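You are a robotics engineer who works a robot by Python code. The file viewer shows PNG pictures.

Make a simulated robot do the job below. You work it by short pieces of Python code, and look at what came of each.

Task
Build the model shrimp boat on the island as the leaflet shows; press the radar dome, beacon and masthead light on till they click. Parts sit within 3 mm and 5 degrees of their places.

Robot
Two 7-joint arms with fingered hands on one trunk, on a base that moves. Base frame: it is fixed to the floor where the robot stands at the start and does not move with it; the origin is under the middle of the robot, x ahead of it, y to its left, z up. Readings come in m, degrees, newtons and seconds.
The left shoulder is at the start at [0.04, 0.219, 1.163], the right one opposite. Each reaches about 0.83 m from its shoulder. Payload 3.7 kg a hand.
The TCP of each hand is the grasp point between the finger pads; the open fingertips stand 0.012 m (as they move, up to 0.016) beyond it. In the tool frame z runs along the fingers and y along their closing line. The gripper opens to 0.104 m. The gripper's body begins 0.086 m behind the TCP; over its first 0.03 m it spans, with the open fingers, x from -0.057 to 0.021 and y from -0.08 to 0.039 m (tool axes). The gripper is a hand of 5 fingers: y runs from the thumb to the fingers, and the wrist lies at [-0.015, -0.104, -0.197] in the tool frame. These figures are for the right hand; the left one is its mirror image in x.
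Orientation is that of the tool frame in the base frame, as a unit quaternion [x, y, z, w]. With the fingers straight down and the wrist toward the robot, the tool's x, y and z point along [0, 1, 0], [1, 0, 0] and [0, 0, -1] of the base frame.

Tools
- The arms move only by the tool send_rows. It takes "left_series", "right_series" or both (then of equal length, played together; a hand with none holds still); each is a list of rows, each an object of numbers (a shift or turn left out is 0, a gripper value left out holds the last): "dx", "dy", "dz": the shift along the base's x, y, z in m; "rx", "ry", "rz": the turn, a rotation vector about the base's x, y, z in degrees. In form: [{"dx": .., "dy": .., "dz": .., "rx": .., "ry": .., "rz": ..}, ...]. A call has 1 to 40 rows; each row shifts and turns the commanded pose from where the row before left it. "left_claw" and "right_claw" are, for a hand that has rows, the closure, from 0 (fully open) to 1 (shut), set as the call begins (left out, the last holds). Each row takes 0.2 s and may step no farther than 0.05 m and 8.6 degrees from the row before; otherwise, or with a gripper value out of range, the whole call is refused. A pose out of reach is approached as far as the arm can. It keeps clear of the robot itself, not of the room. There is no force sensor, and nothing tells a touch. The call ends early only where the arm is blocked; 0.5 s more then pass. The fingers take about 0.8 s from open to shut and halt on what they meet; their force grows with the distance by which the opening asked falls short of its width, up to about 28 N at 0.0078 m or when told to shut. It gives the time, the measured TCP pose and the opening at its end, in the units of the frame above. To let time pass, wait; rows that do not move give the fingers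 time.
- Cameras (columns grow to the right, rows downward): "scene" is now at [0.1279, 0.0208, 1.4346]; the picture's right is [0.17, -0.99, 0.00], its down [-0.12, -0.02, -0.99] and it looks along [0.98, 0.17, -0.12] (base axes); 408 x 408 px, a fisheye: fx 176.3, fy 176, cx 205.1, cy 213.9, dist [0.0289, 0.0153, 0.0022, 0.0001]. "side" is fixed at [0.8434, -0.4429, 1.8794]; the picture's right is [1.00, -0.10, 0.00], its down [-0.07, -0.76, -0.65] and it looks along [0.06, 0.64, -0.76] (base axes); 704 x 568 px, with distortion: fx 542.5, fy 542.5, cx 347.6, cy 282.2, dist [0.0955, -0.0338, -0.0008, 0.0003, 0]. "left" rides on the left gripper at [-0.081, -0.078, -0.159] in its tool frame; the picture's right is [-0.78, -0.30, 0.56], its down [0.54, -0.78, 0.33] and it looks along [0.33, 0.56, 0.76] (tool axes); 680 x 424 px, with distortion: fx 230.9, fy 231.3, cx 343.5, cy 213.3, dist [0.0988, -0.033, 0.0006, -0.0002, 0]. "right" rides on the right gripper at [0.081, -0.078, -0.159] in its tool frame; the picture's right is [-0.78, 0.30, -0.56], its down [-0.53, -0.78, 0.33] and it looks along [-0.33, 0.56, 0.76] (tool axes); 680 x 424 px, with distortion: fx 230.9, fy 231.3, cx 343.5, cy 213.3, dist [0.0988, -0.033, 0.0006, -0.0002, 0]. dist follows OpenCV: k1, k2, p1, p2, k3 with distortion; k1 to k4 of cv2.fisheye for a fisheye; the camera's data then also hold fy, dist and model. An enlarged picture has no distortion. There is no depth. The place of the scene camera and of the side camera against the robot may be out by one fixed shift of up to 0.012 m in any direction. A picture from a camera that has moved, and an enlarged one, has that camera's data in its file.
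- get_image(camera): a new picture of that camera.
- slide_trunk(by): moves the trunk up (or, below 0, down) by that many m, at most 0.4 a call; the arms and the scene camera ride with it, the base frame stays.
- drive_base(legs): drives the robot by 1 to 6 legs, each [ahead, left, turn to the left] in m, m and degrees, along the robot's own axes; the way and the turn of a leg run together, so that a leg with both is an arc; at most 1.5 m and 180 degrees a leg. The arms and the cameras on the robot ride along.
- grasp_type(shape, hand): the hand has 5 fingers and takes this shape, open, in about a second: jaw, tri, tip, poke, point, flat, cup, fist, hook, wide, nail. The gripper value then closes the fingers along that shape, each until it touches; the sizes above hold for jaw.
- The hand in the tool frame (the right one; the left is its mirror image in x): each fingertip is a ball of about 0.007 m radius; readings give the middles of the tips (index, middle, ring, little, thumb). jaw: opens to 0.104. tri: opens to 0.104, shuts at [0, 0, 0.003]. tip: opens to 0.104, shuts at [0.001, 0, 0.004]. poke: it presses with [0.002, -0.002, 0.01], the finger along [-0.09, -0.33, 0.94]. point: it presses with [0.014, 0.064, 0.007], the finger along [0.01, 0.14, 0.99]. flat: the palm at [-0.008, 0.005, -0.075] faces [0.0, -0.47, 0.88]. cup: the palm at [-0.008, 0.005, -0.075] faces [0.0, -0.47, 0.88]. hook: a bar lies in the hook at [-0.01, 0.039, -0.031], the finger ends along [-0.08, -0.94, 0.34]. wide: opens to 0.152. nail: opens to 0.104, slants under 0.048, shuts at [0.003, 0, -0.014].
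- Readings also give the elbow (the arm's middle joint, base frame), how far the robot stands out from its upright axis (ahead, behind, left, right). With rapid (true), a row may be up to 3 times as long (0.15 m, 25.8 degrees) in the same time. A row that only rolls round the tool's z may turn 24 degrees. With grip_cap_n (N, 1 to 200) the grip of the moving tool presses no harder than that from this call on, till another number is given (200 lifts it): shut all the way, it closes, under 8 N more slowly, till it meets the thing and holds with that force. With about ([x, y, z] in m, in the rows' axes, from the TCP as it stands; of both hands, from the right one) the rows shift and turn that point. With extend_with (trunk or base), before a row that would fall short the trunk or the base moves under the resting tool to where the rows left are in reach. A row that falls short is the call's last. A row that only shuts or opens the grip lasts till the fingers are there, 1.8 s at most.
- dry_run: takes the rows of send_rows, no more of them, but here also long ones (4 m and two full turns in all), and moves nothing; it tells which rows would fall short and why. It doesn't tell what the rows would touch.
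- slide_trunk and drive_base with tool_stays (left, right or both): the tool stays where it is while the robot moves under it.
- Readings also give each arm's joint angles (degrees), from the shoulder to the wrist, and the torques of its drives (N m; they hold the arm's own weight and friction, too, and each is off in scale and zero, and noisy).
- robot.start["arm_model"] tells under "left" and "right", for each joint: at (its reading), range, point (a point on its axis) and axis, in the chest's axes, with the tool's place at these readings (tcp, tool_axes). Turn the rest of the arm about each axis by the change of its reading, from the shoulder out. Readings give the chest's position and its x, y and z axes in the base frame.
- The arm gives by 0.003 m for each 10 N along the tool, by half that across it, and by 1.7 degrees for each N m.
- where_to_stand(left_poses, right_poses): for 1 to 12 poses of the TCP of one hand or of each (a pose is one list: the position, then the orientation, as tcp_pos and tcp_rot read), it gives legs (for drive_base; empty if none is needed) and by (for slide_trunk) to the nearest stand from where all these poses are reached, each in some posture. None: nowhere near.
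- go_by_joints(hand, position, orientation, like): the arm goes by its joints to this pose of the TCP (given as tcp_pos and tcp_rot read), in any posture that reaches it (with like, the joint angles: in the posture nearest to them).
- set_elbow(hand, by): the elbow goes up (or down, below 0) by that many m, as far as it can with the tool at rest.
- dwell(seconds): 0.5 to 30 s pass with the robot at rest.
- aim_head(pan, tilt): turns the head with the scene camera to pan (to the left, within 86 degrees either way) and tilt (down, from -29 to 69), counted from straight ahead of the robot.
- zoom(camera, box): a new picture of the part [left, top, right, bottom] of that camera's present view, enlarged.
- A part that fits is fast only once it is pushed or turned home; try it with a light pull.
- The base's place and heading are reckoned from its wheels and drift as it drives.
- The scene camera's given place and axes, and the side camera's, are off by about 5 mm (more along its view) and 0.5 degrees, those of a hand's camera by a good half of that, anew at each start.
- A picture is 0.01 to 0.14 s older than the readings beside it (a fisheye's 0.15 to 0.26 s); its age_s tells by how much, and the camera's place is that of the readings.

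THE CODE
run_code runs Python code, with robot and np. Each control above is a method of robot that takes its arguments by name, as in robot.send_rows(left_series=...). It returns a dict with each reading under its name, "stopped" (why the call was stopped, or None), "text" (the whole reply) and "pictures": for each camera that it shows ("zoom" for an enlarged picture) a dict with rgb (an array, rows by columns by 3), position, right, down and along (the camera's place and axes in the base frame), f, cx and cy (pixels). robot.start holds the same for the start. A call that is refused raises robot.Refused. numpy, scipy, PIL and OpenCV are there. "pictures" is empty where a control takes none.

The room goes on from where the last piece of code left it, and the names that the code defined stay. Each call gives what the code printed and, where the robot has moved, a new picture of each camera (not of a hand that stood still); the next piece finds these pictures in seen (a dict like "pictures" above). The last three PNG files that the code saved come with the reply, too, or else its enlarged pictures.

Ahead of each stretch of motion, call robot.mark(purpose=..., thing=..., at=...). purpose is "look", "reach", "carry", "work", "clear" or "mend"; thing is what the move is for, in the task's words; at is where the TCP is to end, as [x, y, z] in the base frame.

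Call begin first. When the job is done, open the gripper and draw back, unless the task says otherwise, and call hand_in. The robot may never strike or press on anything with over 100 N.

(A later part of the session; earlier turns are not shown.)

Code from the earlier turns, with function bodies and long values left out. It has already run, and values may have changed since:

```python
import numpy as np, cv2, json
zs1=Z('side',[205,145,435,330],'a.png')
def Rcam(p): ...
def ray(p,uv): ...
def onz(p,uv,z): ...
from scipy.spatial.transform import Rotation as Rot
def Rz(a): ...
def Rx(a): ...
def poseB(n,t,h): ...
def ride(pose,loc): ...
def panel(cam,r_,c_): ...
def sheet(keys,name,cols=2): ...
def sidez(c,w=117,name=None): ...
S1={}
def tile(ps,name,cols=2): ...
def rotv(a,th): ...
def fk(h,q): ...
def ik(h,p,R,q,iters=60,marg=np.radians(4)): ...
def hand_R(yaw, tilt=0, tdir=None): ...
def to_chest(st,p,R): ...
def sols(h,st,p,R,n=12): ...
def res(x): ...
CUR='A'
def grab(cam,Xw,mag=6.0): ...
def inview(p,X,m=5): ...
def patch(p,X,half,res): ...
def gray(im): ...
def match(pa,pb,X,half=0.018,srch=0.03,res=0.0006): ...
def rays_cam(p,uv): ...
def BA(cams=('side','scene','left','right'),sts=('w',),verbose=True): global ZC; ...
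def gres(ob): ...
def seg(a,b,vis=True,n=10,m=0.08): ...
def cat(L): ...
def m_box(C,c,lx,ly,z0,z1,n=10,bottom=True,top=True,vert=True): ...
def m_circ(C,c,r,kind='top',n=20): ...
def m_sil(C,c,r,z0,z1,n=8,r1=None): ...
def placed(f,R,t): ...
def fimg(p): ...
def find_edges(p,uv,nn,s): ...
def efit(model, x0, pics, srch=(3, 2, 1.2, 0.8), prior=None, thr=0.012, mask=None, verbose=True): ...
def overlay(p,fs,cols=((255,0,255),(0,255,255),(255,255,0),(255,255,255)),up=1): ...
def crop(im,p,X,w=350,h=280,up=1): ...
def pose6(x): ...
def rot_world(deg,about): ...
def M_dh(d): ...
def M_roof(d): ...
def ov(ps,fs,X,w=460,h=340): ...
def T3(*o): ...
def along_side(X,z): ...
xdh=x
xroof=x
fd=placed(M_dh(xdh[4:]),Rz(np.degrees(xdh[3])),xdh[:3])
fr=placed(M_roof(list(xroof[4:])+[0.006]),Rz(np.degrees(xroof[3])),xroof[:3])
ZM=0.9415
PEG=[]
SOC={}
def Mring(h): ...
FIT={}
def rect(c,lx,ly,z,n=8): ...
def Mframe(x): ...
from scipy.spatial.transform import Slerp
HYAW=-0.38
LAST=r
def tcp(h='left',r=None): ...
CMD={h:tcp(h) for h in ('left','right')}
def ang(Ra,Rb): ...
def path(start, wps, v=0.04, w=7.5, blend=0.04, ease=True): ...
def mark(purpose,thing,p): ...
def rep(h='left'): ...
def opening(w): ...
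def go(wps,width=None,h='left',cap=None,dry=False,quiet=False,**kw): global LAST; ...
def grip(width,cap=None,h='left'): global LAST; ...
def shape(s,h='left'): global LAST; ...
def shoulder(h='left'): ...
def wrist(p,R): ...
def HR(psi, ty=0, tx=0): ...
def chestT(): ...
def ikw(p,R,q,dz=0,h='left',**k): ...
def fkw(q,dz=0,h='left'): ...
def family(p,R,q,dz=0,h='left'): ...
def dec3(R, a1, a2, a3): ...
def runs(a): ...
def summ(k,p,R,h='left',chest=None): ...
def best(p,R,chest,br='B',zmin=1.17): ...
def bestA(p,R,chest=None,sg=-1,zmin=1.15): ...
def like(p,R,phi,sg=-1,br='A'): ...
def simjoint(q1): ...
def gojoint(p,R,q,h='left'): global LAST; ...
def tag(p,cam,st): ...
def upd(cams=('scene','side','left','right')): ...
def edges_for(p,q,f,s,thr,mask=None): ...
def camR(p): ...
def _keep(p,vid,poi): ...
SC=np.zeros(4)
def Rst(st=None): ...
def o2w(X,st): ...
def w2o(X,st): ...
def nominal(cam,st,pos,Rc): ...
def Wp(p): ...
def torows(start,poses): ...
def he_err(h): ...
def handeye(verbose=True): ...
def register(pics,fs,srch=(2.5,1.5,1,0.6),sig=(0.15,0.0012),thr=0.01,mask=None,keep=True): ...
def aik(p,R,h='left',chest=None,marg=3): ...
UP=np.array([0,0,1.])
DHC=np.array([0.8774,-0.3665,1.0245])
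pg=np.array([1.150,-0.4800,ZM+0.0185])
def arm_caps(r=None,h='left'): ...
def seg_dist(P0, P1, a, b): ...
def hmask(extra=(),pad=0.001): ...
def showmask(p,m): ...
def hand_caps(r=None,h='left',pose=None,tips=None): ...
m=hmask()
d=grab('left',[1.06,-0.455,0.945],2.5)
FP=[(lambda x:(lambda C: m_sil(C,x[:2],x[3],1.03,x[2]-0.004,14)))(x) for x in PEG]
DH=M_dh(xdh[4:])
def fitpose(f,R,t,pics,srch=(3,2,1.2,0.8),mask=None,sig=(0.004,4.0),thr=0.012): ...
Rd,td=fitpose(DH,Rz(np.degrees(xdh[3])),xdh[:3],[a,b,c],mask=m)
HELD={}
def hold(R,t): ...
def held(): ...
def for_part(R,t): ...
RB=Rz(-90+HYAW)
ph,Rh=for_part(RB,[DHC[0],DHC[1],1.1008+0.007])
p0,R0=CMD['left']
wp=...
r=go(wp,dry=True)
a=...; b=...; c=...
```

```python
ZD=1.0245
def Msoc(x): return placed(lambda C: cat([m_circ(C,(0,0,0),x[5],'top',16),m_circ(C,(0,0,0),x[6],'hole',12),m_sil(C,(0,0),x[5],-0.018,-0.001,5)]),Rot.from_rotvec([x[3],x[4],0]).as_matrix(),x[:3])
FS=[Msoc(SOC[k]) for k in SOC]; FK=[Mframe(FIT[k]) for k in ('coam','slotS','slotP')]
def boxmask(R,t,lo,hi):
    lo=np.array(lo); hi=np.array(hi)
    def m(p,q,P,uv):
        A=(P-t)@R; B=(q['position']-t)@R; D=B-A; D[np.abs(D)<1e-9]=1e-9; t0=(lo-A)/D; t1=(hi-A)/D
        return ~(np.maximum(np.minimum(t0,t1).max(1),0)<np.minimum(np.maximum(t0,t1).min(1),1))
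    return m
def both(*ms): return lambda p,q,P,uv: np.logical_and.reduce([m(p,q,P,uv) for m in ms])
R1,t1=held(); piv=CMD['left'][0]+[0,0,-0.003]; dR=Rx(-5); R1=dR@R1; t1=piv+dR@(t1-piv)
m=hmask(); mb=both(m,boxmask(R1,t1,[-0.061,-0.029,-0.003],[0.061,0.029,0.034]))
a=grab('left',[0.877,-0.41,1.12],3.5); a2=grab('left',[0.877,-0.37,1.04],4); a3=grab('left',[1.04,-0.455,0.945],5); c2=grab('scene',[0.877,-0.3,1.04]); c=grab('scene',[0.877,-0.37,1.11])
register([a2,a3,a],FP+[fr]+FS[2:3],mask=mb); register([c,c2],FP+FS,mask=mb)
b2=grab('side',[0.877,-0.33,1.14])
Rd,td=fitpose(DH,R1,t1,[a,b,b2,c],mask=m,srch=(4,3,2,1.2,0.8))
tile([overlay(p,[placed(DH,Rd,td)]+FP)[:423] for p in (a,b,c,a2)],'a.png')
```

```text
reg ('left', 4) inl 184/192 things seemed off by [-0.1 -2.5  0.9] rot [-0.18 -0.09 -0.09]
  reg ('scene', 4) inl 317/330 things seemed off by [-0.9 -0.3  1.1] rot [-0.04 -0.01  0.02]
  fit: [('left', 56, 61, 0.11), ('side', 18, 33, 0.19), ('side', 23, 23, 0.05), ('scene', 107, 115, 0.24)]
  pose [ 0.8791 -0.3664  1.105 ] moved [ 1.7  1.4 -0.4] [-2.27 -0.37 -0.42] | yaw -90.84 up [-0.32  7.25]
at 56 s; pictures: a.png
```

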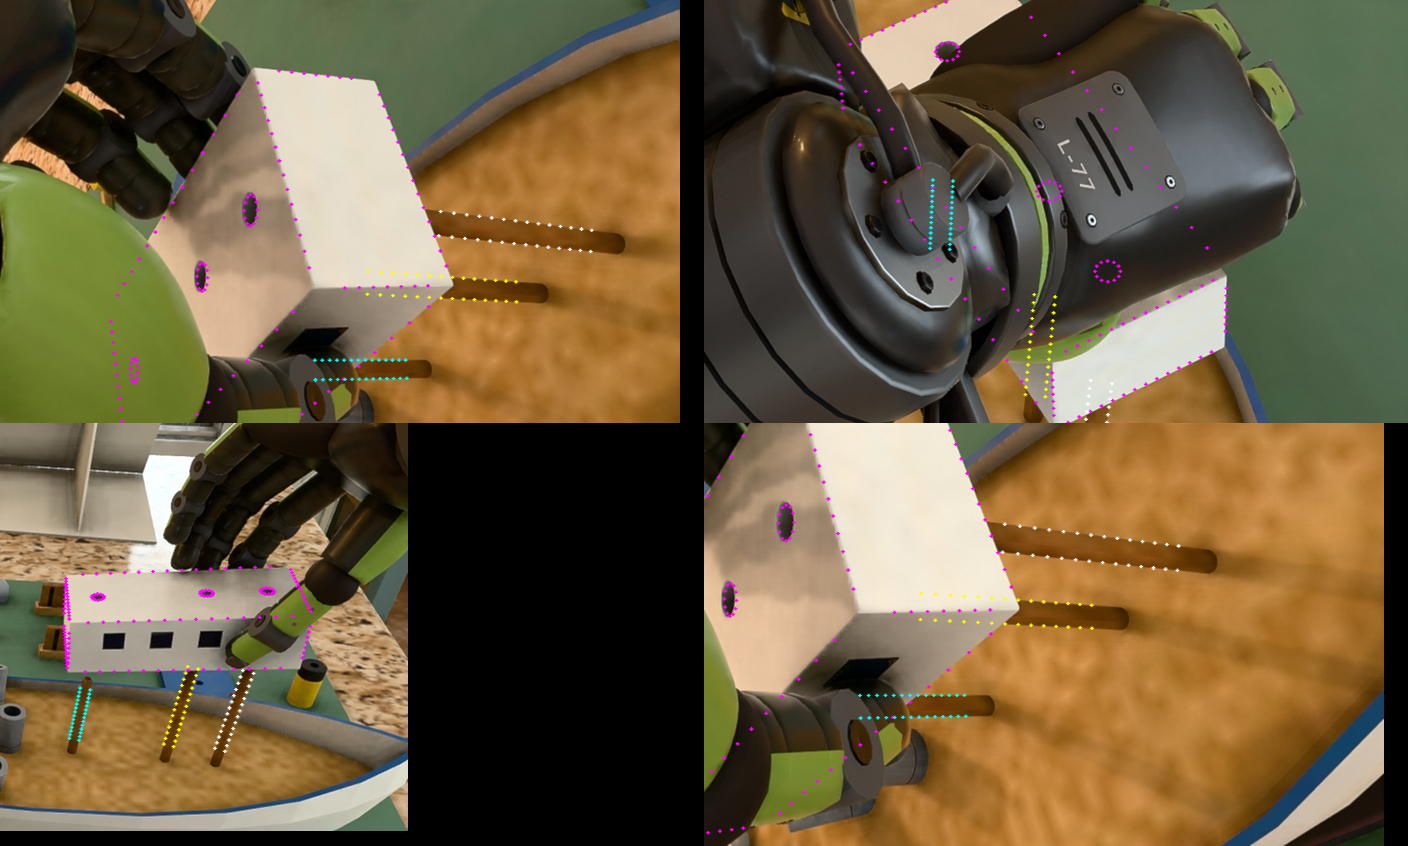

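```python
hold(Rd,td); DHC=np.array([0.8774,-0.3666,ZD])
ph,Rh=for_part(RB,[DHC[0],DHC[1],1.1008+0.003]); pe,_=for_part(RB,DHC)
summ('hover',ph,Rh); summ('down',pe,Rh)
for P in (ph,pe):
    b_=bestA(P,Rh); print(None if b_ is None else (b_[0],b_[1].round(),b_[3]))
r=go([(ph,Rh,0.01),(pe,Rh,0.01)],dry=True)
```

```text
hover       d=0.422 | A+ -60..-45 | A- -60..-45 | B+ -60..-57 | B- -60..-57
down        d=0.407 | A+ -63..-48 | A- -63..-48 | B+ -63..-54 | B- -63..-54
(np.float64(-51.0), array([ 140.,   34., -138.,  100.,   89., -105.,   88.]), np.float64(8.878979053463487))
(np.float64(-54.0), array([ 129.,   36., -136.,  104.,   82., -103.,   97.]), np.float64(10.647605447009525))
11 every row is in reach
left
at 56 s; pictures: scene, side
```

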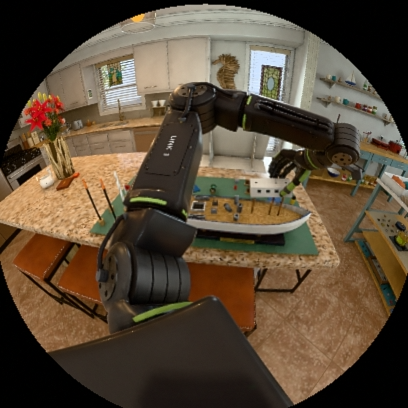

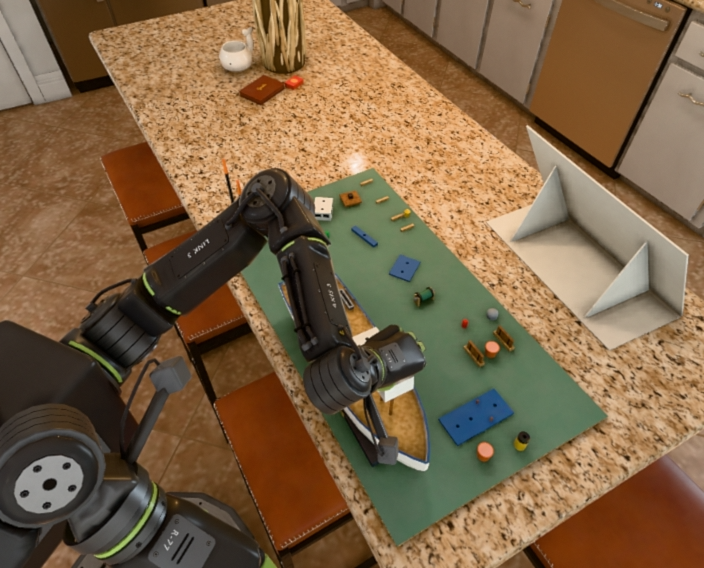

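```python
def clear(caps,obst):
    return min((float(seg_dist(np.array([a]),np.array([b]),np.array(c),np.array(d))[0])-r1-r2,i,j) for i,(a,b,r1) in enumerate(caps) for j,(c,d,r2) in enumerate(obst))
PC=[((x[0],x[1],ZD),(x[0],x[1],x[2]-0.002),0.003) for x in PEG]
print('palm to pegs at full depth',clear(hand_caps(pose=(pe,Rh)),PC))
go([(ph,Rh,0.006)],w=3); upd()
def look_dh():
    R1,t1=held(); m=hmask(); mb=both(m,boxmask(R1,t1,[-0.061,-0.029,-0.003],[0.061,0.029,0.034]))
    a=grab('left',t1+[0,-0.045,0.015],3.5); a2=grab('left',[0.877,-0.37,1.04],4); a3=grab('left',[1.04,-0.455,0.945],5); c2=grab('scene',[0.877,-0.3,1.04]); c=grab('scene',t1); b=grab('side',t1+[0,-0.03,0]); b2=grab('side',t1+[0,0.04,0.03])
    register([a2,a3,a],FP+[fr]+FS[2:3],mask=mb); register([c,c2],FP+FS,mask=mb)
    Rd,td=fitpose(DH,R1,t1,[a,b,b2,c],mask=m,srch=(3,2,1.2,0.8))
    for k in range(3): print('  hole-peg mm',(1000*(td+Rd@[xdh[9-k],0,0]-PEG[k][:3])).round(1))
    tile([overlay(p,[placed(DH,Rd,td)]+FP)[:423] for p in (a,c)],'a.png'); return Rd,td
Rd,td=look_dh()
```

```text
palm to pegs at full depth (0.012070712672750818, 12, 2)
t 57.4 stopped None | tcp [ 0.8771 -0.3982  1.1198] err mm [-1.4 -1.   0.2] deg [-0.09 -0.13  0.04] | w 0.0456 | q [132, 39, -125, 101, 81, -114, 88] elbow [ 0.801 -0.199  1.329] chest z 1.1627
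  reg ('left', 5) inl 208/208 things seemed off by [-1.6 -1.5  0.3] rot [-0.16  0.02  0.03]
  reg ('scene', 5) inl 341/351 things seemed off by [-0.6 -0.1  0.3] rot [-0.02  0.01  0.01]
  fit: [('left', 58, 61, 0.08), ('side', 14, 14, 0.1), ('side', 26, 26, 0.09), ('scene', 115, 118, 0.26)]
  pose [ 0.8775 -0.3677  1.1026] moved [ 0.1 -1.1 -1.2] [-0.22 -0.28 -0.58] | yaw -90.96 up [-0.27  0.22]
  hole-peg mm [ 0.5 -1.3 23.7]
  hole-peg mm [-0.1 -1.   2. ]
  hole-peg mm [-0.4 -1.   2. ]
at 57 s; pictures: scene, left, side, a.png
```

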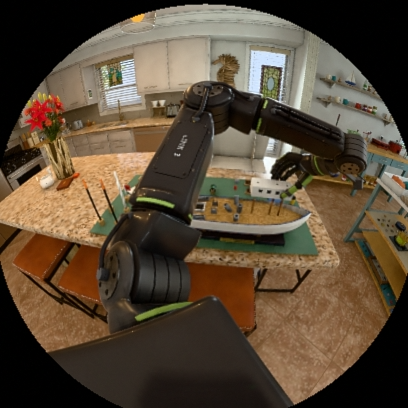

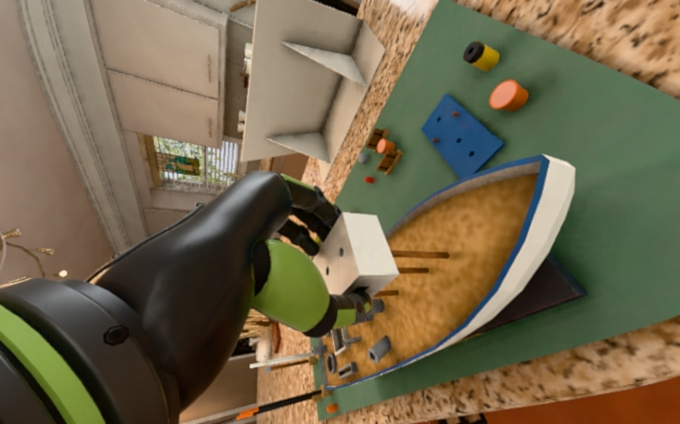

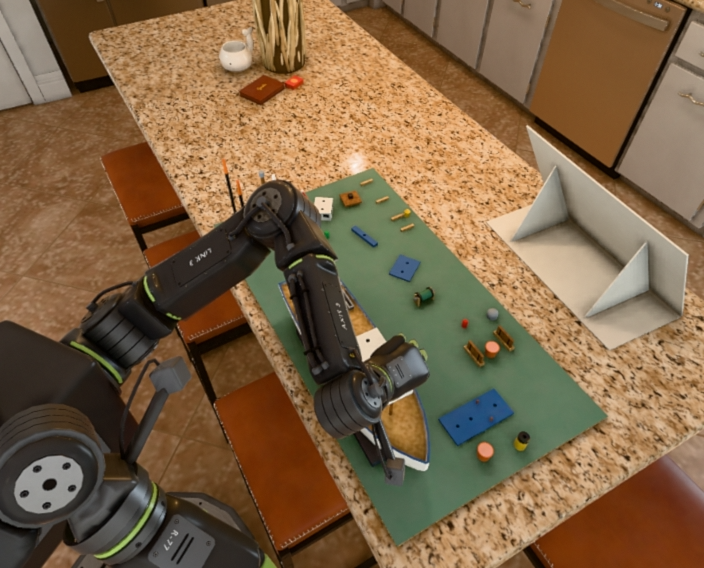

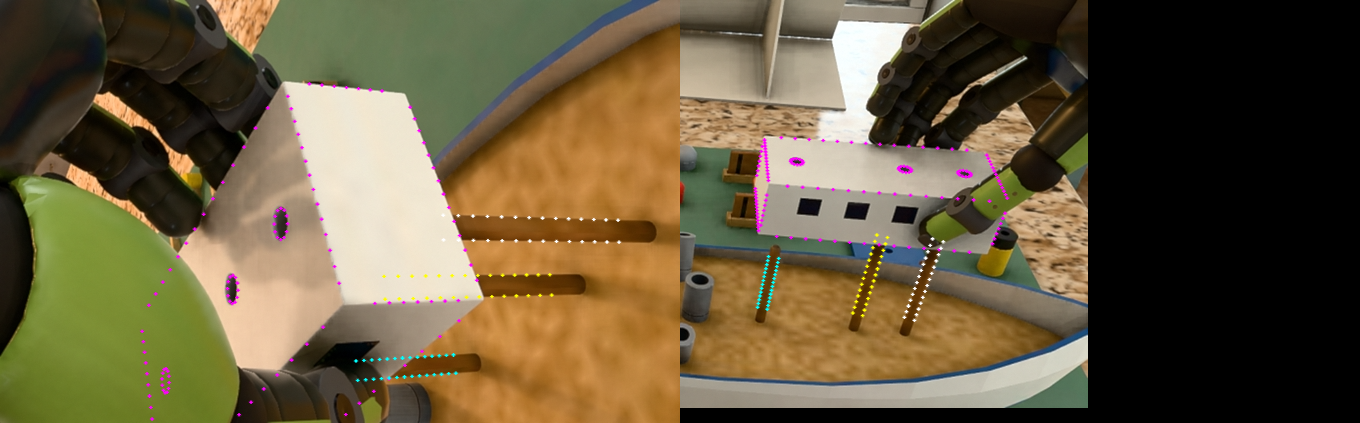

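```python
hold(Rd,td)
p1,Rh=for_part(RB,[DHC[0],DHC[1],1.1022]); p2,_=for_part(RB,[DHC[0],DHC[1],1.090])
go([(p1,Rh,0.0008),(p2,Rh,0.004)]); upd(); Rd,td=look_dh()
```

```text
t 59.2 stopped None | tcp [ 0.879  -0.3959  1.1077] err mm [0.2 0.2 0.8] deg [ 0.21 -0.25 -0.12] | w 0.0456 | q [130, 40, -125, 101, 81, -114, 89] elbow [ 0.804 -0.199  1.32 ] chest z 1.1627
  reg ('left', 6) inl 168/168 things seemed off by [-1.4 -1.9  0.7] rot [-0.15 -0.02 -0.12]
  reg ('scene', 6) inl 331/340 things seemed off by [-0.7 -0.2  0.3] rot [-0.03  0.01  0.01]
  fit: [('left', 62, 62, 0.06), ('side', 14, 14, 0.1), ('side', 25, 25, 0.04), ('scene', 106, 120, 0.25)]
  pose [ 0.8775 -0.3667  1.0907] moved [ 0.1 -0.1  0.7] [-0.11 -0.33  0.1 ] | yaw -90.28 up [-0.33  0.11]
  hole-peg mm [ 0.  -0.3 11.8]
  hole-peg mm [ 0.1  0.  -9.9]
  hole-peg mm [  0.2  -0.  -10. ]
at 59 s; pictures: scene, left, side, a.png
```

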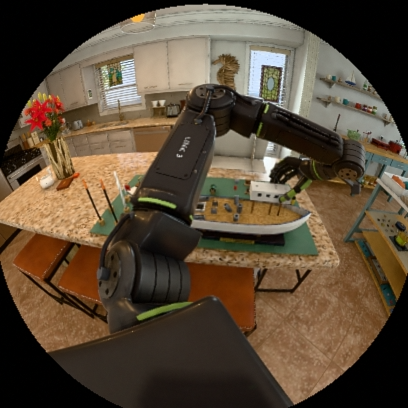

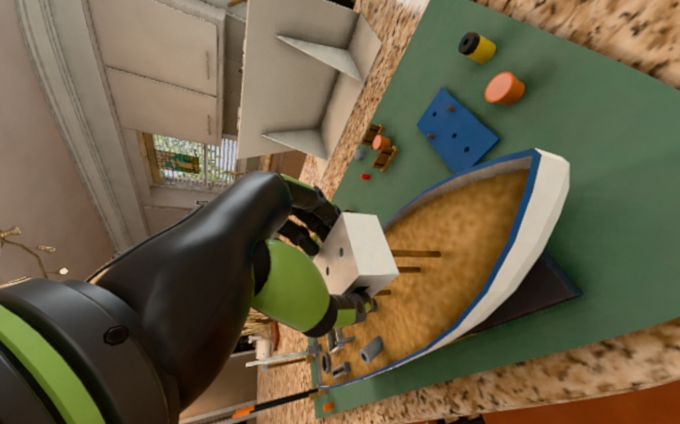

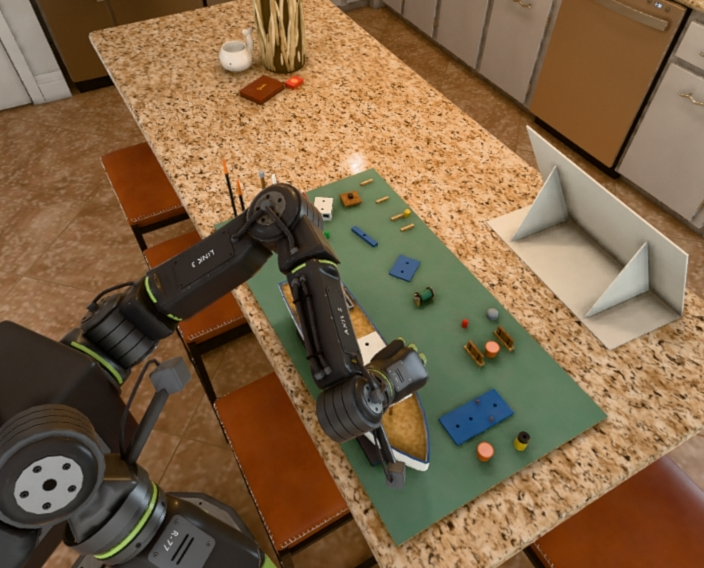

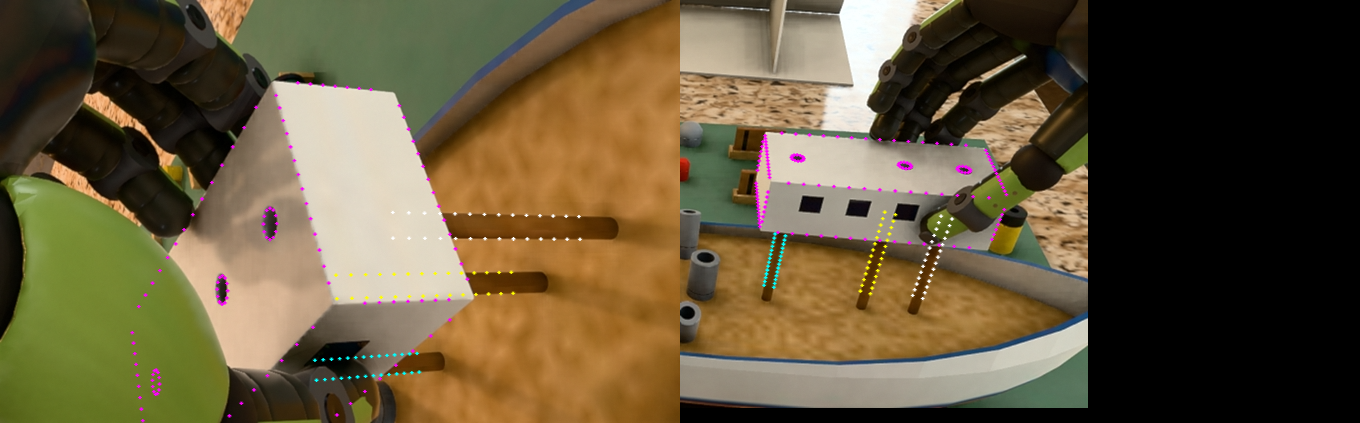

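```python
hold(Rd,td)
p1,Rh=for_part(RB,[DHC[0],DHC[1],1.074]); p2,_=for_part(RB,[DHC[0],DHC[1],ZD+0.0015])
go([(p1,Rh,0.005),(p2,Rh,0.008)]); upd(); Rd,td=look_dh()
```

```text
t 61.8 stopped None | tcp [ 0.8782 -0.3957  1.0426] err mm [-0.6  0.4  0.5] deg [-0.05  0.03 -0.03] | w 0.0458 | q [124, 40, -128, 104, 78, -110, 96] elbow [ 0.818 -0.21   1.294] chest z 1.1622
  reg ('left', 7) inl 107/111 things seemed off by [-1.6 -1.6 -0.3] rot [-0.22 -0.   -0.18]
  reg ('scene', 7) inl 322/330 things seemed off by [-0.9 -0.5  0.4] rot [-0.04 -0.   -0.01]
  fit: [('left', 40, 59, 0.17), ('side', 5, 12, 0.4), ('side', 6, 21, 0.48), ('scene', 86, 108, 0.35)]
  pose [ 0.8769 -0.367   1.0264] moved [-0.5 -0.4  0.4] [0.62 0.97 0.21] | yaw -90.18 up [ 0.97 -0.62]
  hole-peg mm [ -0.6  -0.6 -52. ]
  hole-peg mm [ -0.4  -0.3 -74.5]
  hole-peg mm [ -0.3  -0.4 -74.9]
at 62 s; pictures: scene, left, side, a.png
```

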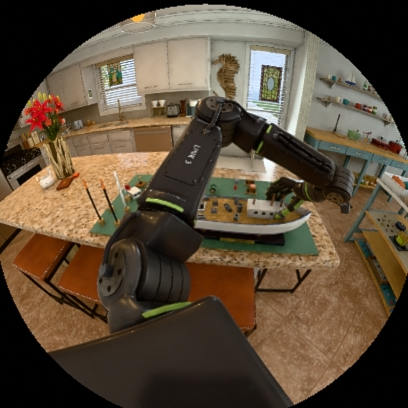

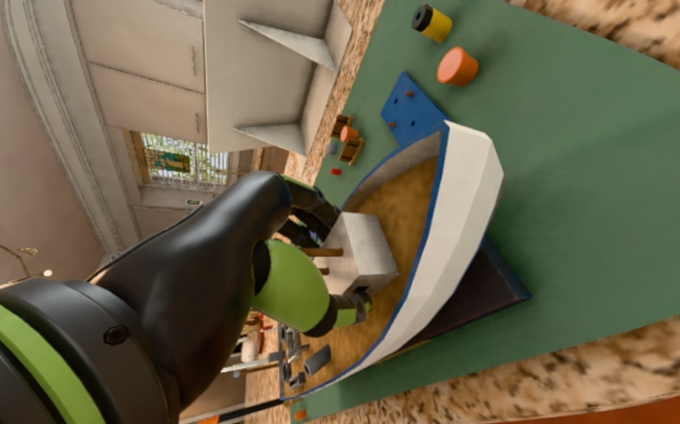

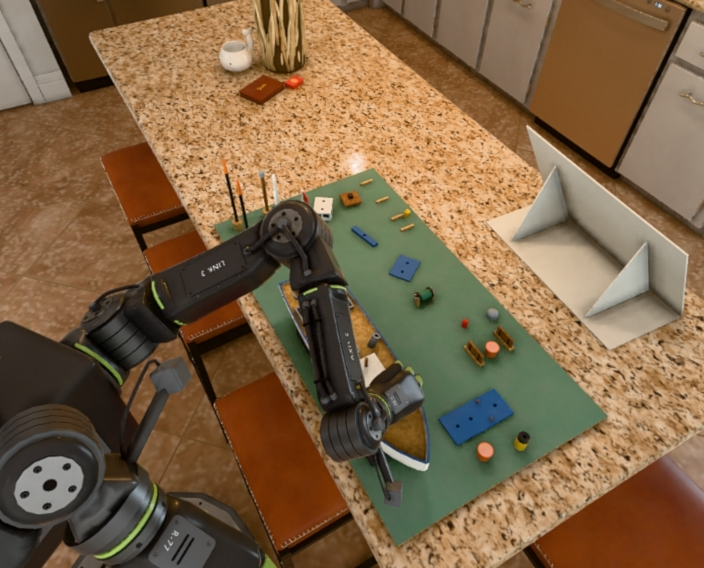

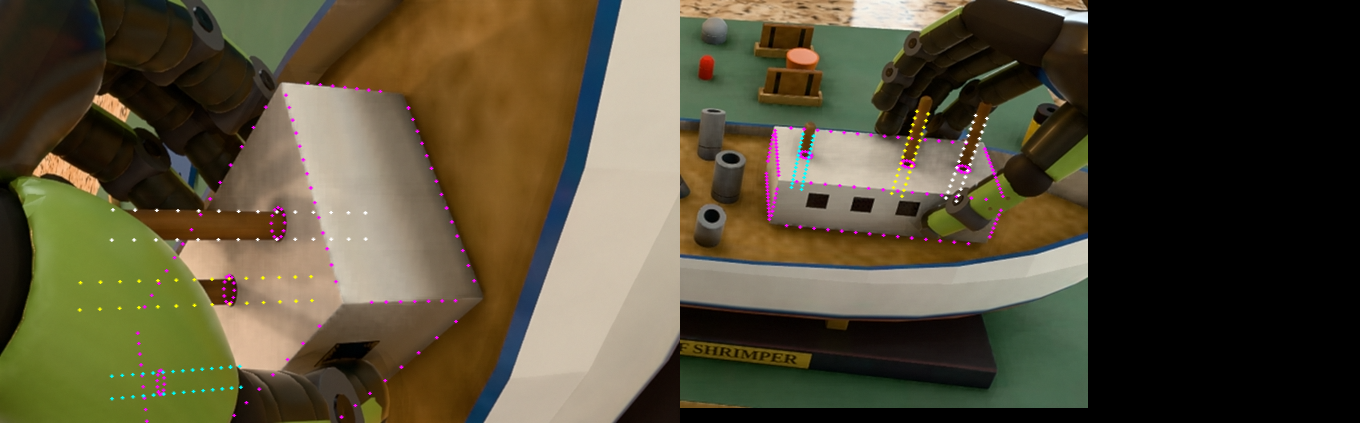

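```python
def sz(k,uv,z): return onz(Wp(S1[k]),uv,z)
def height(k,base,top):
    o,d=ray(Wp(S1[k]),top); b=np.array(base); s=((b[:2]-o[:2])@d[:2])/(d[:2]@d[:2]); return (o+s*d)[2]
def Mcyl(x): return lambda C: cat([m_circ(C,(x[0],x[1],ZM),x[2],'bottom',24),m_sil(C,x[:2],x[2],ZM+0.001,ZM+x[3],8)])
CY={}; fs={}
for nm,k,uv,r0,h0,top in [('funnel','roof',(562,402),0.0105,0.028,(583,350)),('basA','roof',(343,463),0.0105,0.008,(353,432)),('basB','door',(370,362),0.0105,0.008,(379,326)),('red','door',(213,199),0.0062,0.011,(219,168)),('dome','door',(377,141),0.0115,0.008,(384,112)),('green','wh',(301,448),0.0062,0.011,(301,415)),('ml','ml',(483,287),0.0075,0.01,(486,253)),('flagH','wh',(166,318),0.0115,0.018,(162,277)),('mastH','wh',(33,444),0.0115,0.018,(26,405))]:
    X=sz(k,uv,ZM); x=efit(lambda x:Mcyl(list(x)+[h0]),[X[0],X[1],r0],[S1[k]],srch=(1.5,1,0.6),verbose=False); CY[nm]=np.r_[x,height(k,x,top)-ZM]; print(nm,CY[nm]); fs.setdefault(k,[]).append(Mcyl(list(x)+[h0]))
tile([overlay(S1[k],fs[k]) for k in ('roof','door','wh')]+[S1['poles']],'a.png')
```

```text
funnel [ 1.0731 -0.5336  0.0112  0.0333]
basA [ 1.004  -0.5186  0.0103  0.0239]
basB [ 1.1459 -0.3589  0.0101  0.0231]
red [ 1.1405 -0.2797  0.0058  0.0186]
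dome [ 1.2064 -0.2861  0.0113  0.0158]
green [1.0068 0.0881 0.0057 0.0182]
ml [1.2153 0.0598 0.007  0.0195]
flagH [0.9916 0.1819 0.0119 0.0227]
mastH [0.9133 0.1412 0.0118 0.0219]
at 62 s; pictures: a.png
```

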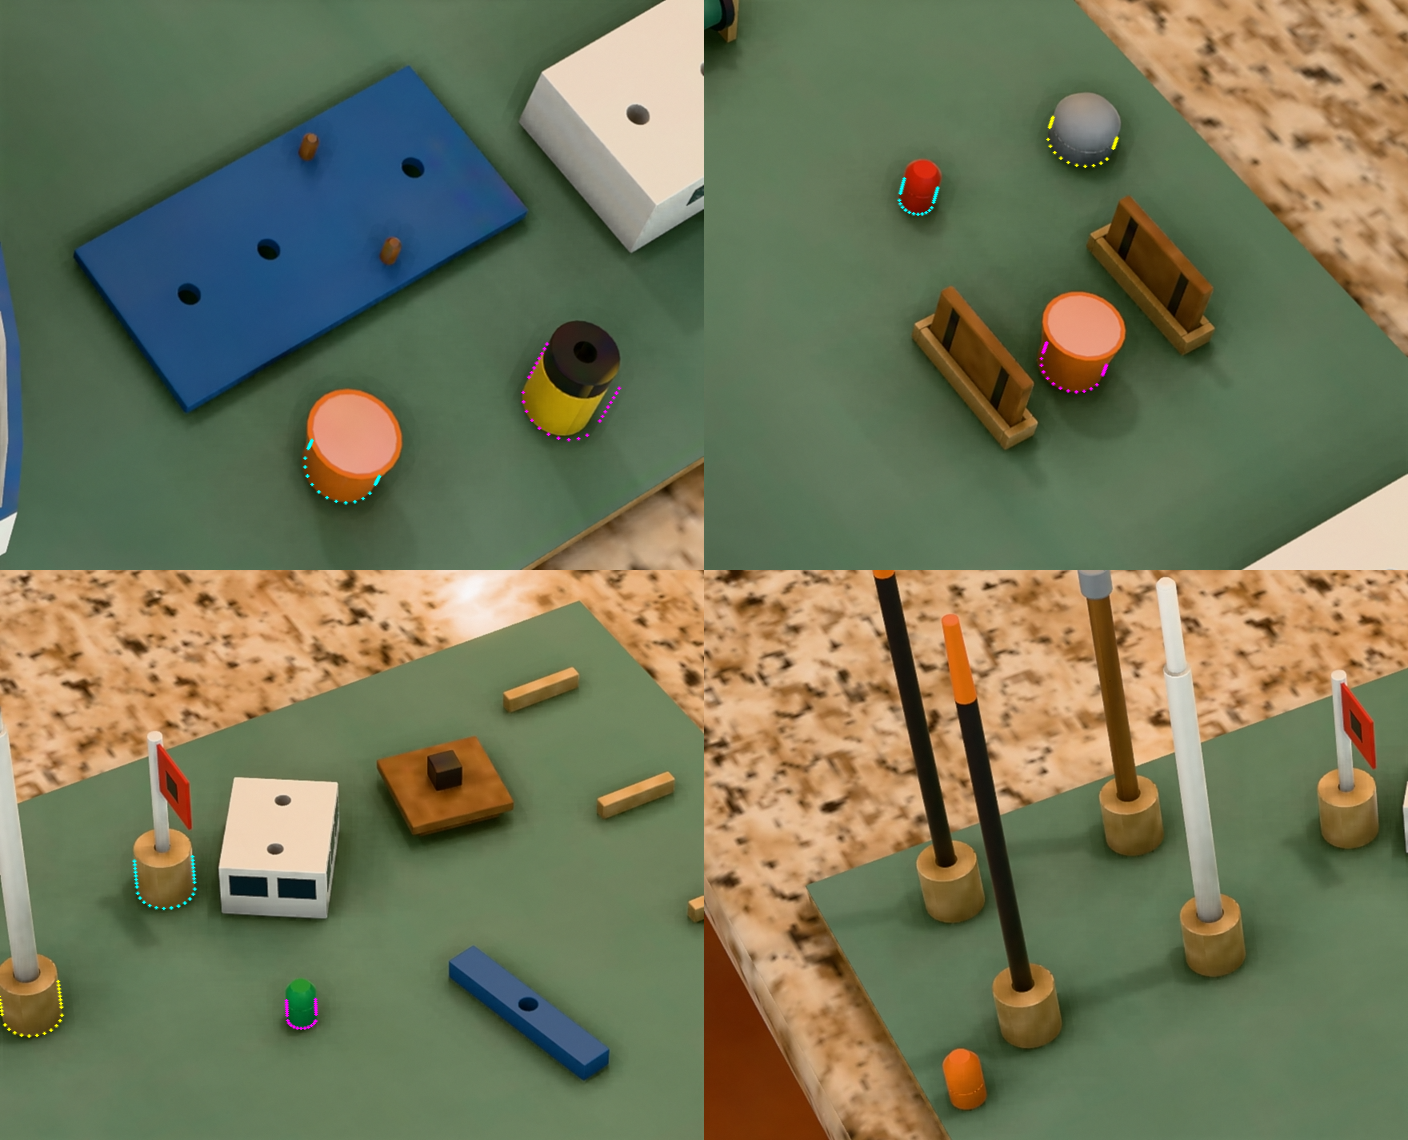

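```python
from scipy.spatial import cKDTree
for nm,uv,r0,top in [('beacon',(263,527),0.0066,(256,483)),('outA',(326,452),0.0118,(246,50)),('outB',(249,330),0.0118,None),('boomH',(430,263),0.0118,None)]:
    X=sz('poles',uv,ZM); x=efit(lambda x:Mcyl(list(x)+[0.012]),[X[0],X[1],r0],[S1['poles']],srch=(1.5,1,0.6),verbose=False); CY[nm]=np.r_[x,(height('poles',x,top)-ZM) if top else 0]; print(nm,CY[nm])
print('mast',height('poles',CY['mastH'],(462,10))-ZM,height('poles',CY['mastH'],(474,103))-ZM,'flag',height('wh',CY['flagH'],(154,166))-ZM)
o,d=ray(Wp(zs1 if 'cam' in zs1 else tag(zs1,'side','w')),(172,85)); b=CY['boomH']; print('boom',(o+((b[:2]-o[:2])@d[:2])/(d[:2]@d[:2])*d)[2]-ZM)
def pc_cyl(c,r,z0,z1,ax=None):
    a=np.linspace(0,2*np.pi,max(6,int(r*2000)),endpoint=False); zs=np.linspace(z0,z1,max(2,int((z1-z0)/0.003)))
    return np.array([[c[0]+r*np.cos(t),c[1]+r*np.sin(t),z] for t in a for z in zs]+[[c[0]+k*r*np.cos(t),c[1]+k*r*np.sin(t),z1] for t in a for k in (0,0.5)])
def pc_box(R,t,lx,ly,h):
    g=np.stack(np.meshgrid(np.linspace(-lx/2,lx/2,max(2,int(lx/0.003))),np.linspace(-ly/2,ly/2,max(2,int(ly/0.003))),np.linspace(0,h,max(2,int(h/0.004)))),-1).reshape(-1,3); return g@R.T+t
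def pc_rod(R,t,r,L): return pc_cyl((0,0),r,0,L)@R.T+t
OB={}
for k in ('funnel','basA','basB','red','dome','green','ml','beacon'): c=CY[k]; OB[k]=pc_cyl(c,c[2]+(0.003 if 'bas' in k else 0),ZM,ZM+c[3]+0.002)
for k,hh in (('flagH',0.07),('mastH',0.165),('outA',0.19),('outB',0.19),('boomH',0.13)): OB[k]=pc_cyl(CY[k],0.012,ZM,ZM+0.023); OB[k+'_rod']=pc_cyl(CY[k],0.005,ZM,ZM+hh)
OB['flagcloth']=pc_box(Rz(-90),CY['flagH'][:3]*[1,1,0]+[0.002,-0.017,ZM+0.045],0.03,0.003,0.024)
wh4=np.array([sz('wh',u,ZM+0.022) for u in [(234,208),(338,212),(328,303),(220,299)]]); print('wh',wh4)
ht4=np.array([sz('wh',u,ZM+0.009) for u in [(377,189),(476,166),(514,233),(414,259)]]); print('hatch',ht4)
ct4=np.array([sz('wh',u,ZM+0.008) for u in [(449,388),(473,376),(609,480),(585,494)]]); print('ct',ct4)
wr4=np.array([sz('wr',u,ZM+0.004) for u in [(225,215),(293,100),(415,142),(351,258)]]); print('wr',wr4)
def boxof(c4,h,z0=ZM):
    u=(c4[1]-c4[0]+c4[2]-c4[3])/2; v=(c4[3]-c4[0]+c4[2]-c4[1])/2; yaw=np.degrees(np.arctan2(u[1],u[0])); c=c4.mean(0); print('  c',c[:2],'yaw %.1f'%yaw,np.linalg.norm(u).round(4),np.linalg.norm(v).round(4))
    return pc_box(Rz(yaw),[c[0],c[1],z0],np.linalg.norm(u),np.linalg.norm(v),h)
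OB['wh']=boxof(wh4,0.022); OB['hatch']=boxof(ht4,0.018); OB['ct']=boxof(ct4,0.008); OB['wr']=boxof(wr4,0.004)
for k,u in (('door1',[(243,292),(323,385)]),('door2',[(420,200),(503,292)])):
    e=np.array([sz('door',x,ZM+0.028) for x in u]); print(k,e); OB[k]=pc_box(Rz(90),[*e.mean(0)[:2],ZM],0.044,0.006,0.028); OB[k+'_stand']=pc_box(Rz(90),[*e.mean(0)[:2],ZM],0.052,0.012,0.008)
e=np.array([sz('wr',x,ZM+0.017) for x in [(379,371),(496,316)]]); print('winch',e); OB['winch']=pc_box(Rz(0),[*e.mean(0)[:2],ZM],0.048,0.024,0.029)
for i,u in enumerate([[(203,93),(277,70)],[(299,201),(372,174)],[(388,304),(464,277)],[(446,367),(524,340)]]):
    e=np.array([sz('ml',x,ZM+0.006) for x in u]); OB['strip%d'%i]=pc_box(Rz(0),[*e.mean(0)[:2],ZM],0.036,0.006,0.006); print('strip',e.mean(0))
# hull rim
rim=[(-0.066,0.052,1.034),(-0.12,0.058,1.034),(-0.2,0.062,1.034),(-0.3,0.063,1.036),(-0.38,0.058,1.040),(-0.43,0.046,1.045),(-0.47,0.028,1.050),(-0.505,0.002,1.055)]
ts=np.arange(-0.066,-0.505,-0.003); hw=np.interp(-ts,[-r_[0] for r_ in rim],[r_[1] for r_ in rim]); zz=np.interp(-ts,[-r_[0] for r_ in rim],[r_[2] for r_ in rim])
OB['rim']=np.array([[0.878+s*(w-k),t,z-dz] for t,w,z in zip(ts,hw,zz) for s in (1,-1) for k,dz in ((0,0),(0.003,0),(0,0.02),(0.004,0.04))]+[[0.879+w,-0.066,1.034] for w in np.arange(-0.05,0.05,0.003)])
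OB['deck']=np.array([[0.878+u*w,t,ZD] for t,w in zip(ts,hw) for u in np.linspace(-1,1,30)])
for i,x in enumerate(PEG): OB['peg%d'%(i+1)]=pc_cyl(x,0.003,ZD,x[2])
for k,x in SOC.items(): Rr=Rot.from_rotvec([x[3],x[4],0]).as_matrix(); OB['sock_'+k]=pc_rod(Rr,x[:3]-0.026*Rr[:,2],x[5],0.026)
OB['flagsock']=pc_cyl(FIT['flagsock'],0.0064,ZD,1.0508)
for k in ('ringS','ringP'): OB[k]=pc_cyl(FIT[k],0.0141,ZD,1.031)
for k in ('coam','slotS','slotP'): x=FIT[k]; OB[k]=pc_box(Rz(0),[x[0],x[1],ZD],x[4],x[5],0.0087)
for n in (0.8596,0.8983): OB['brk%.2f'%n]=pc_box(Rz(0),[n,-0.208,ZD],0.004,0.018,0.0215)
OB['dh']=pc_box(RB,DHC,0.116,0.0513,0.031); OB['roof']=pc_box(Rz(np.degrees(xroof[3])),xroof[:3],0.128,0.057,0.0042)
OB['leaflet']=np.array([[n,t,z] for t in np.arange(-0.48,-0.03,0.01) for n,z in [(1.36,0.935),(1.41,1.1),(1.39,1.21),(1.43,1.15)]])
def tips_at(w,base=None):
    T=np.array(base if base is not None else LAST['left_fingertips']); T=T.copy(); T[:4,1]+=w/2+0.007-T[0,1]; T[4,1]=-w/2-0.007; return T
def check(wps,w=None,skip=(),tips=None,start=None,extra=None,n=4,**kw):
    poses=path(start or CMD['left'],wps,**kw); T=tips if tips is not None else (tips_at(w) if w is not None else None); worst={}
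    st=start or CMD['left']; fine=[]
    for (pa,Ra),(pb,Rb) in zip([st]+poses[:-1],poses):
        k=max(1,int(np.linalg.norm(pb-pa)/0.008)); sl=Slerp([0,1],Rot.from_matrix([Ra,Rb])); fine+=[(pa+(pb-pa)*s,sl(s).as_matrix()) for s in np.linspace(0,1,k+1)[1:]]
    for i,ps in enumerate(fine):
        caps=hand_caps(pose=ps,tips=T)+([(ps[0]+ps[1]@np.array(a),ps[0]+ps[1]@np.array(b),r_) for a,b,r_ in extra] if extra else [])
        for k,P in OB.items():
            if k in skip or np.linalg.norm(P-ps[0],axis=1).min()>0.3: continue
            for j,(a,b,r_) in enumerate(caps):
                d=b-a; t=np.clip((P-a)@d/(d@d+1e-12),0,1); dd=np.linalg.norm(P-a-t[:,None]*d,axis=1).min()-r_
                if dd<worst.get(k,(9,))[0]: worst[k]=(dd,i,j)
    print('  clearances mm (pose/%d,capsule):'%len(fine),[(k,round(1000*v[0]),v[1],v[2]) for k,v in sorted(worst.items(),key=lambda kv:kv[1][0])[:n]])
zs_=grab('side',[0.878,-0.38,1.04]); 
mark('clear','deckhouse',CMD['left'][0]+0.075*UP)
p0,R0=CMD['left']; go([(p0-0.0012*UP,R0,0.002)],width=0.066)
Rg=HR(-89.15); pg=np.array([1.036,-0.4545,ZM+0.0105]); p0,R0=CMD['left']
wp=[(p0+[0,-0.012,0.075],R0,0.025),(np.array([0.93,-0.43,1.14]),HR(-35,15,0)),(pg+[0,0,0.11],Rg),(pg+[0,0,0.03],Rg,0.025)]
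check(wp,skip=('deck',)); check([(pg,Rg)],w=0.074,start=wp[-1][:2]); r=go(wp+[(pg,Rg)],dry=True)
```

```text
beacon [0.7995 0.1171 0.0068 0.0235]
outA [0.8345 0.1402 0.0119 0.2009]
outB [0.8334 0.2191 0.0119 0.    ]
boomH [0.9121 0.2201 0.0118 0.    ]
mast 0.18703607568277292 0.14454188841548232 flag 0.0813050224110623
boom 0.13730898598141583
wh [[1.0364 0.2065 0.9635]
 [1.0733 0.1836 0.9635]
 [1.0443 0.1364 0.9635]
 [1.0069 0.1595 0.9635]]
hatch [[1.1011 0.202  0.9505]
 [1.1452 0.1949 0.9505]
 [1.1386 0.1499 0.9505]
 [1.0941 0.1557 0.9505]]
ct [[1.0707 0.0825 0.9495]
 [1.0825 0.084  0.9495]
 [1.1011 0.0076 0.9495]
 [1.089  0.0055 0.9495]]
wr [[ 1.0762 -0.084   0.9455]
 [ 1.1295 -0.0464  0.9455]
 [ 1.1587 -0.0871  0.9455]
 [ 1.1061 -0.1242  0.9455]]
  c [1.0402 0.1715] yaw -31.8 0.0437 0.0554
  c [1.1198 0.1756] yaw -8.3 0.0447 0.0461
  c [1.0858 0.0449] yaw 8.3 0.0121 0.0789
  c [ 1.1176 -0.0854] yaw 35.2 0.0648 0.0501
door1 [[ 1.1117 -0.3285  0.9695]
 [ 1.1128 -0.3697  0.9695]]
door2 [[ 1.1858 -0.3269  0.9695]
 [ 1.1864 -0.3691  0.9695]]
winch [[ 1.0797 -0.1818  0.9585]
 [ 1.1302 -0.1807  0.9585]]
strip [1.189  0.2159 0.9475]
strip [1.1902 0.1366 0.9475]
strip [1.1904 0.0646 0.9475]
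strip [1.1918 0.0219 0.9475]
t 62.6 stopped None | tcp [ 0.8777 -0.3957  1.0408] err mm [-1.1  0.4 -0.1] deg [-0.05  0.03 -0.03] | w 0.0652 | q [124, 40, -128, 104, 78, -109, 96] elbow [ 0.814 -0.209  1.297] chest z 1.1622
  clearances mm (pose/36,capsule): [('rim', 1, 0, 9), ('dh', 5, 0, 9), ('peg3', 16, 10, 9), ('basA', 18, 35, 1)]
  clearances mm (pose/2,capsule): [('roof', 6, 1, 9), ('basA', 9, 1, 1), ('funnel', 11, 1, 5), ('peg2', 54, 1, 15)]
22 every row is in reach
left
at 63 s; pictures: scene, left, side, 298_zoom.png
```

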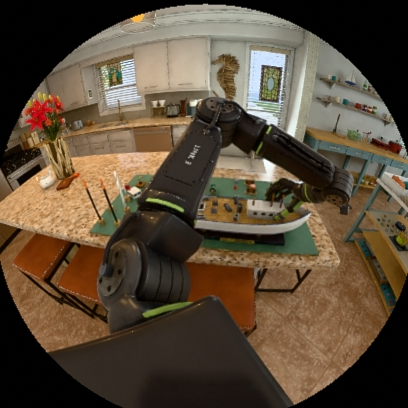

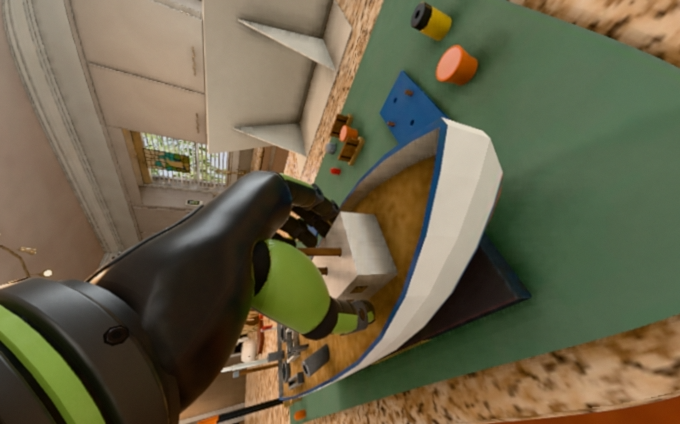

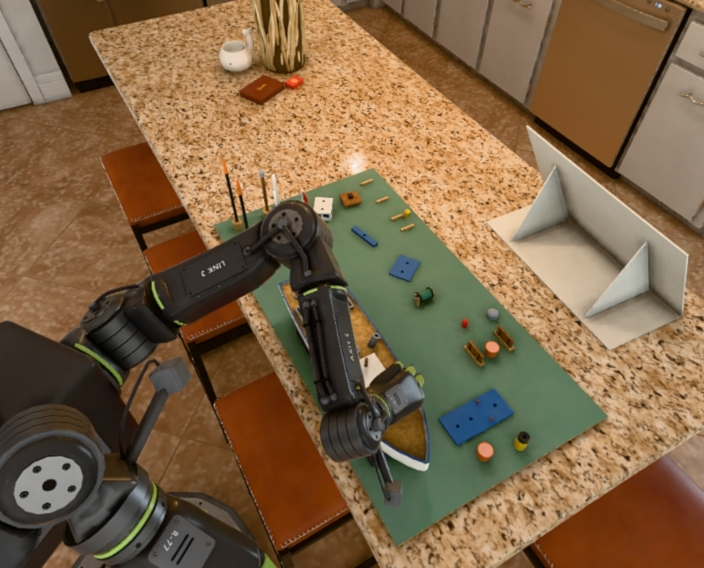

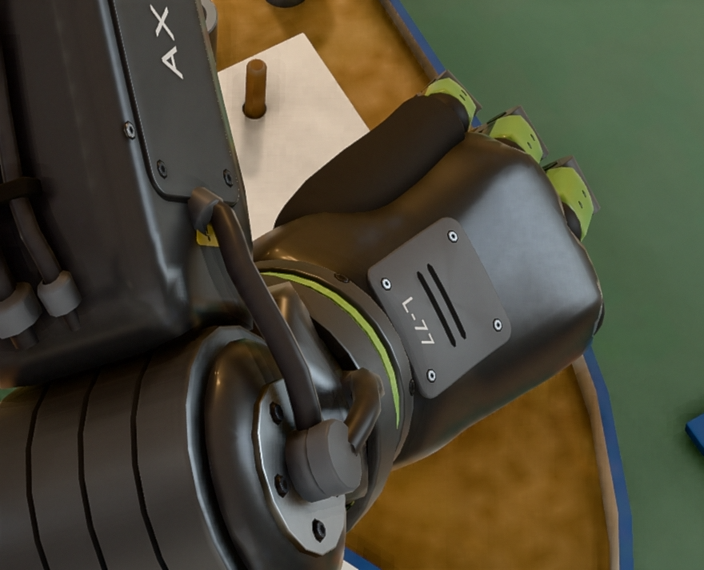

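```python
wp[0]=(p0+[0,-0.004,0.075],R0,0.025)
mark('reach','deck roof',pg); go(wp); upd(); m=hmask()
a=grab('left',[1.01,-0.4545,0.945],3); a2=grab('left',[1.06,-0.4545,0.945],3)
e=register([a,a2],[fr],mask=m)
b=grab('side',DHC+[0,0,0.03]); c=grab('scene',DHC+[0,0,0.03]); c2=grab('scene',[0.877,-0.3,1.04])
FP=[(lambda x:(lambda C: m_sil(C,x[:2],x[3],1.058,x[2]-0.003,10)))(x) for x in PEG]
register([c,c2],FP+FS,mask=m)
Rd,td=fitpose(DH,RB,DHC,[b,c],mask=m,srch=(2,1.2,0.8))
tile([overlay(p,[placed(DH,Rd,td),fr]+FP)[:423] for p in (a,b)],'a.png')
```

```text
t 67.3 stopped None | tcp [ 1.0353 -0.455   0.9805] err mm [-0.7 -0.5 -1.5] deg [-0.14 -0.18  0.05] | w 0.0678 | q [98, 59, -103, 57, 122, -59, -46] elbow [ 0.849 -0.14   1.186] chest z 1.1652
  reg ('left', 8) inl 129/164 things seemed off by [0.8 0.4 3. ] rot [ 0.02 -0.04 -0.09]
  reg ('scene', 8) inl 357/363 things seemed off by [-0.8 -0.3  0.3] rot [-0.01 -0.01  0.01]
  fit: [('side', 124, 131, 0.08), ('scene', 127, 133, 0.1)]
  pose [ 0.8772 -0.3667  1.0247] moved [-0.2 -0.1  0.2] [ 0.06 -0.05  0.3 ] | yaw -90.08 up [-0.05 -0.06]
at 67 s; pictures: scene, left, side, a.png
```

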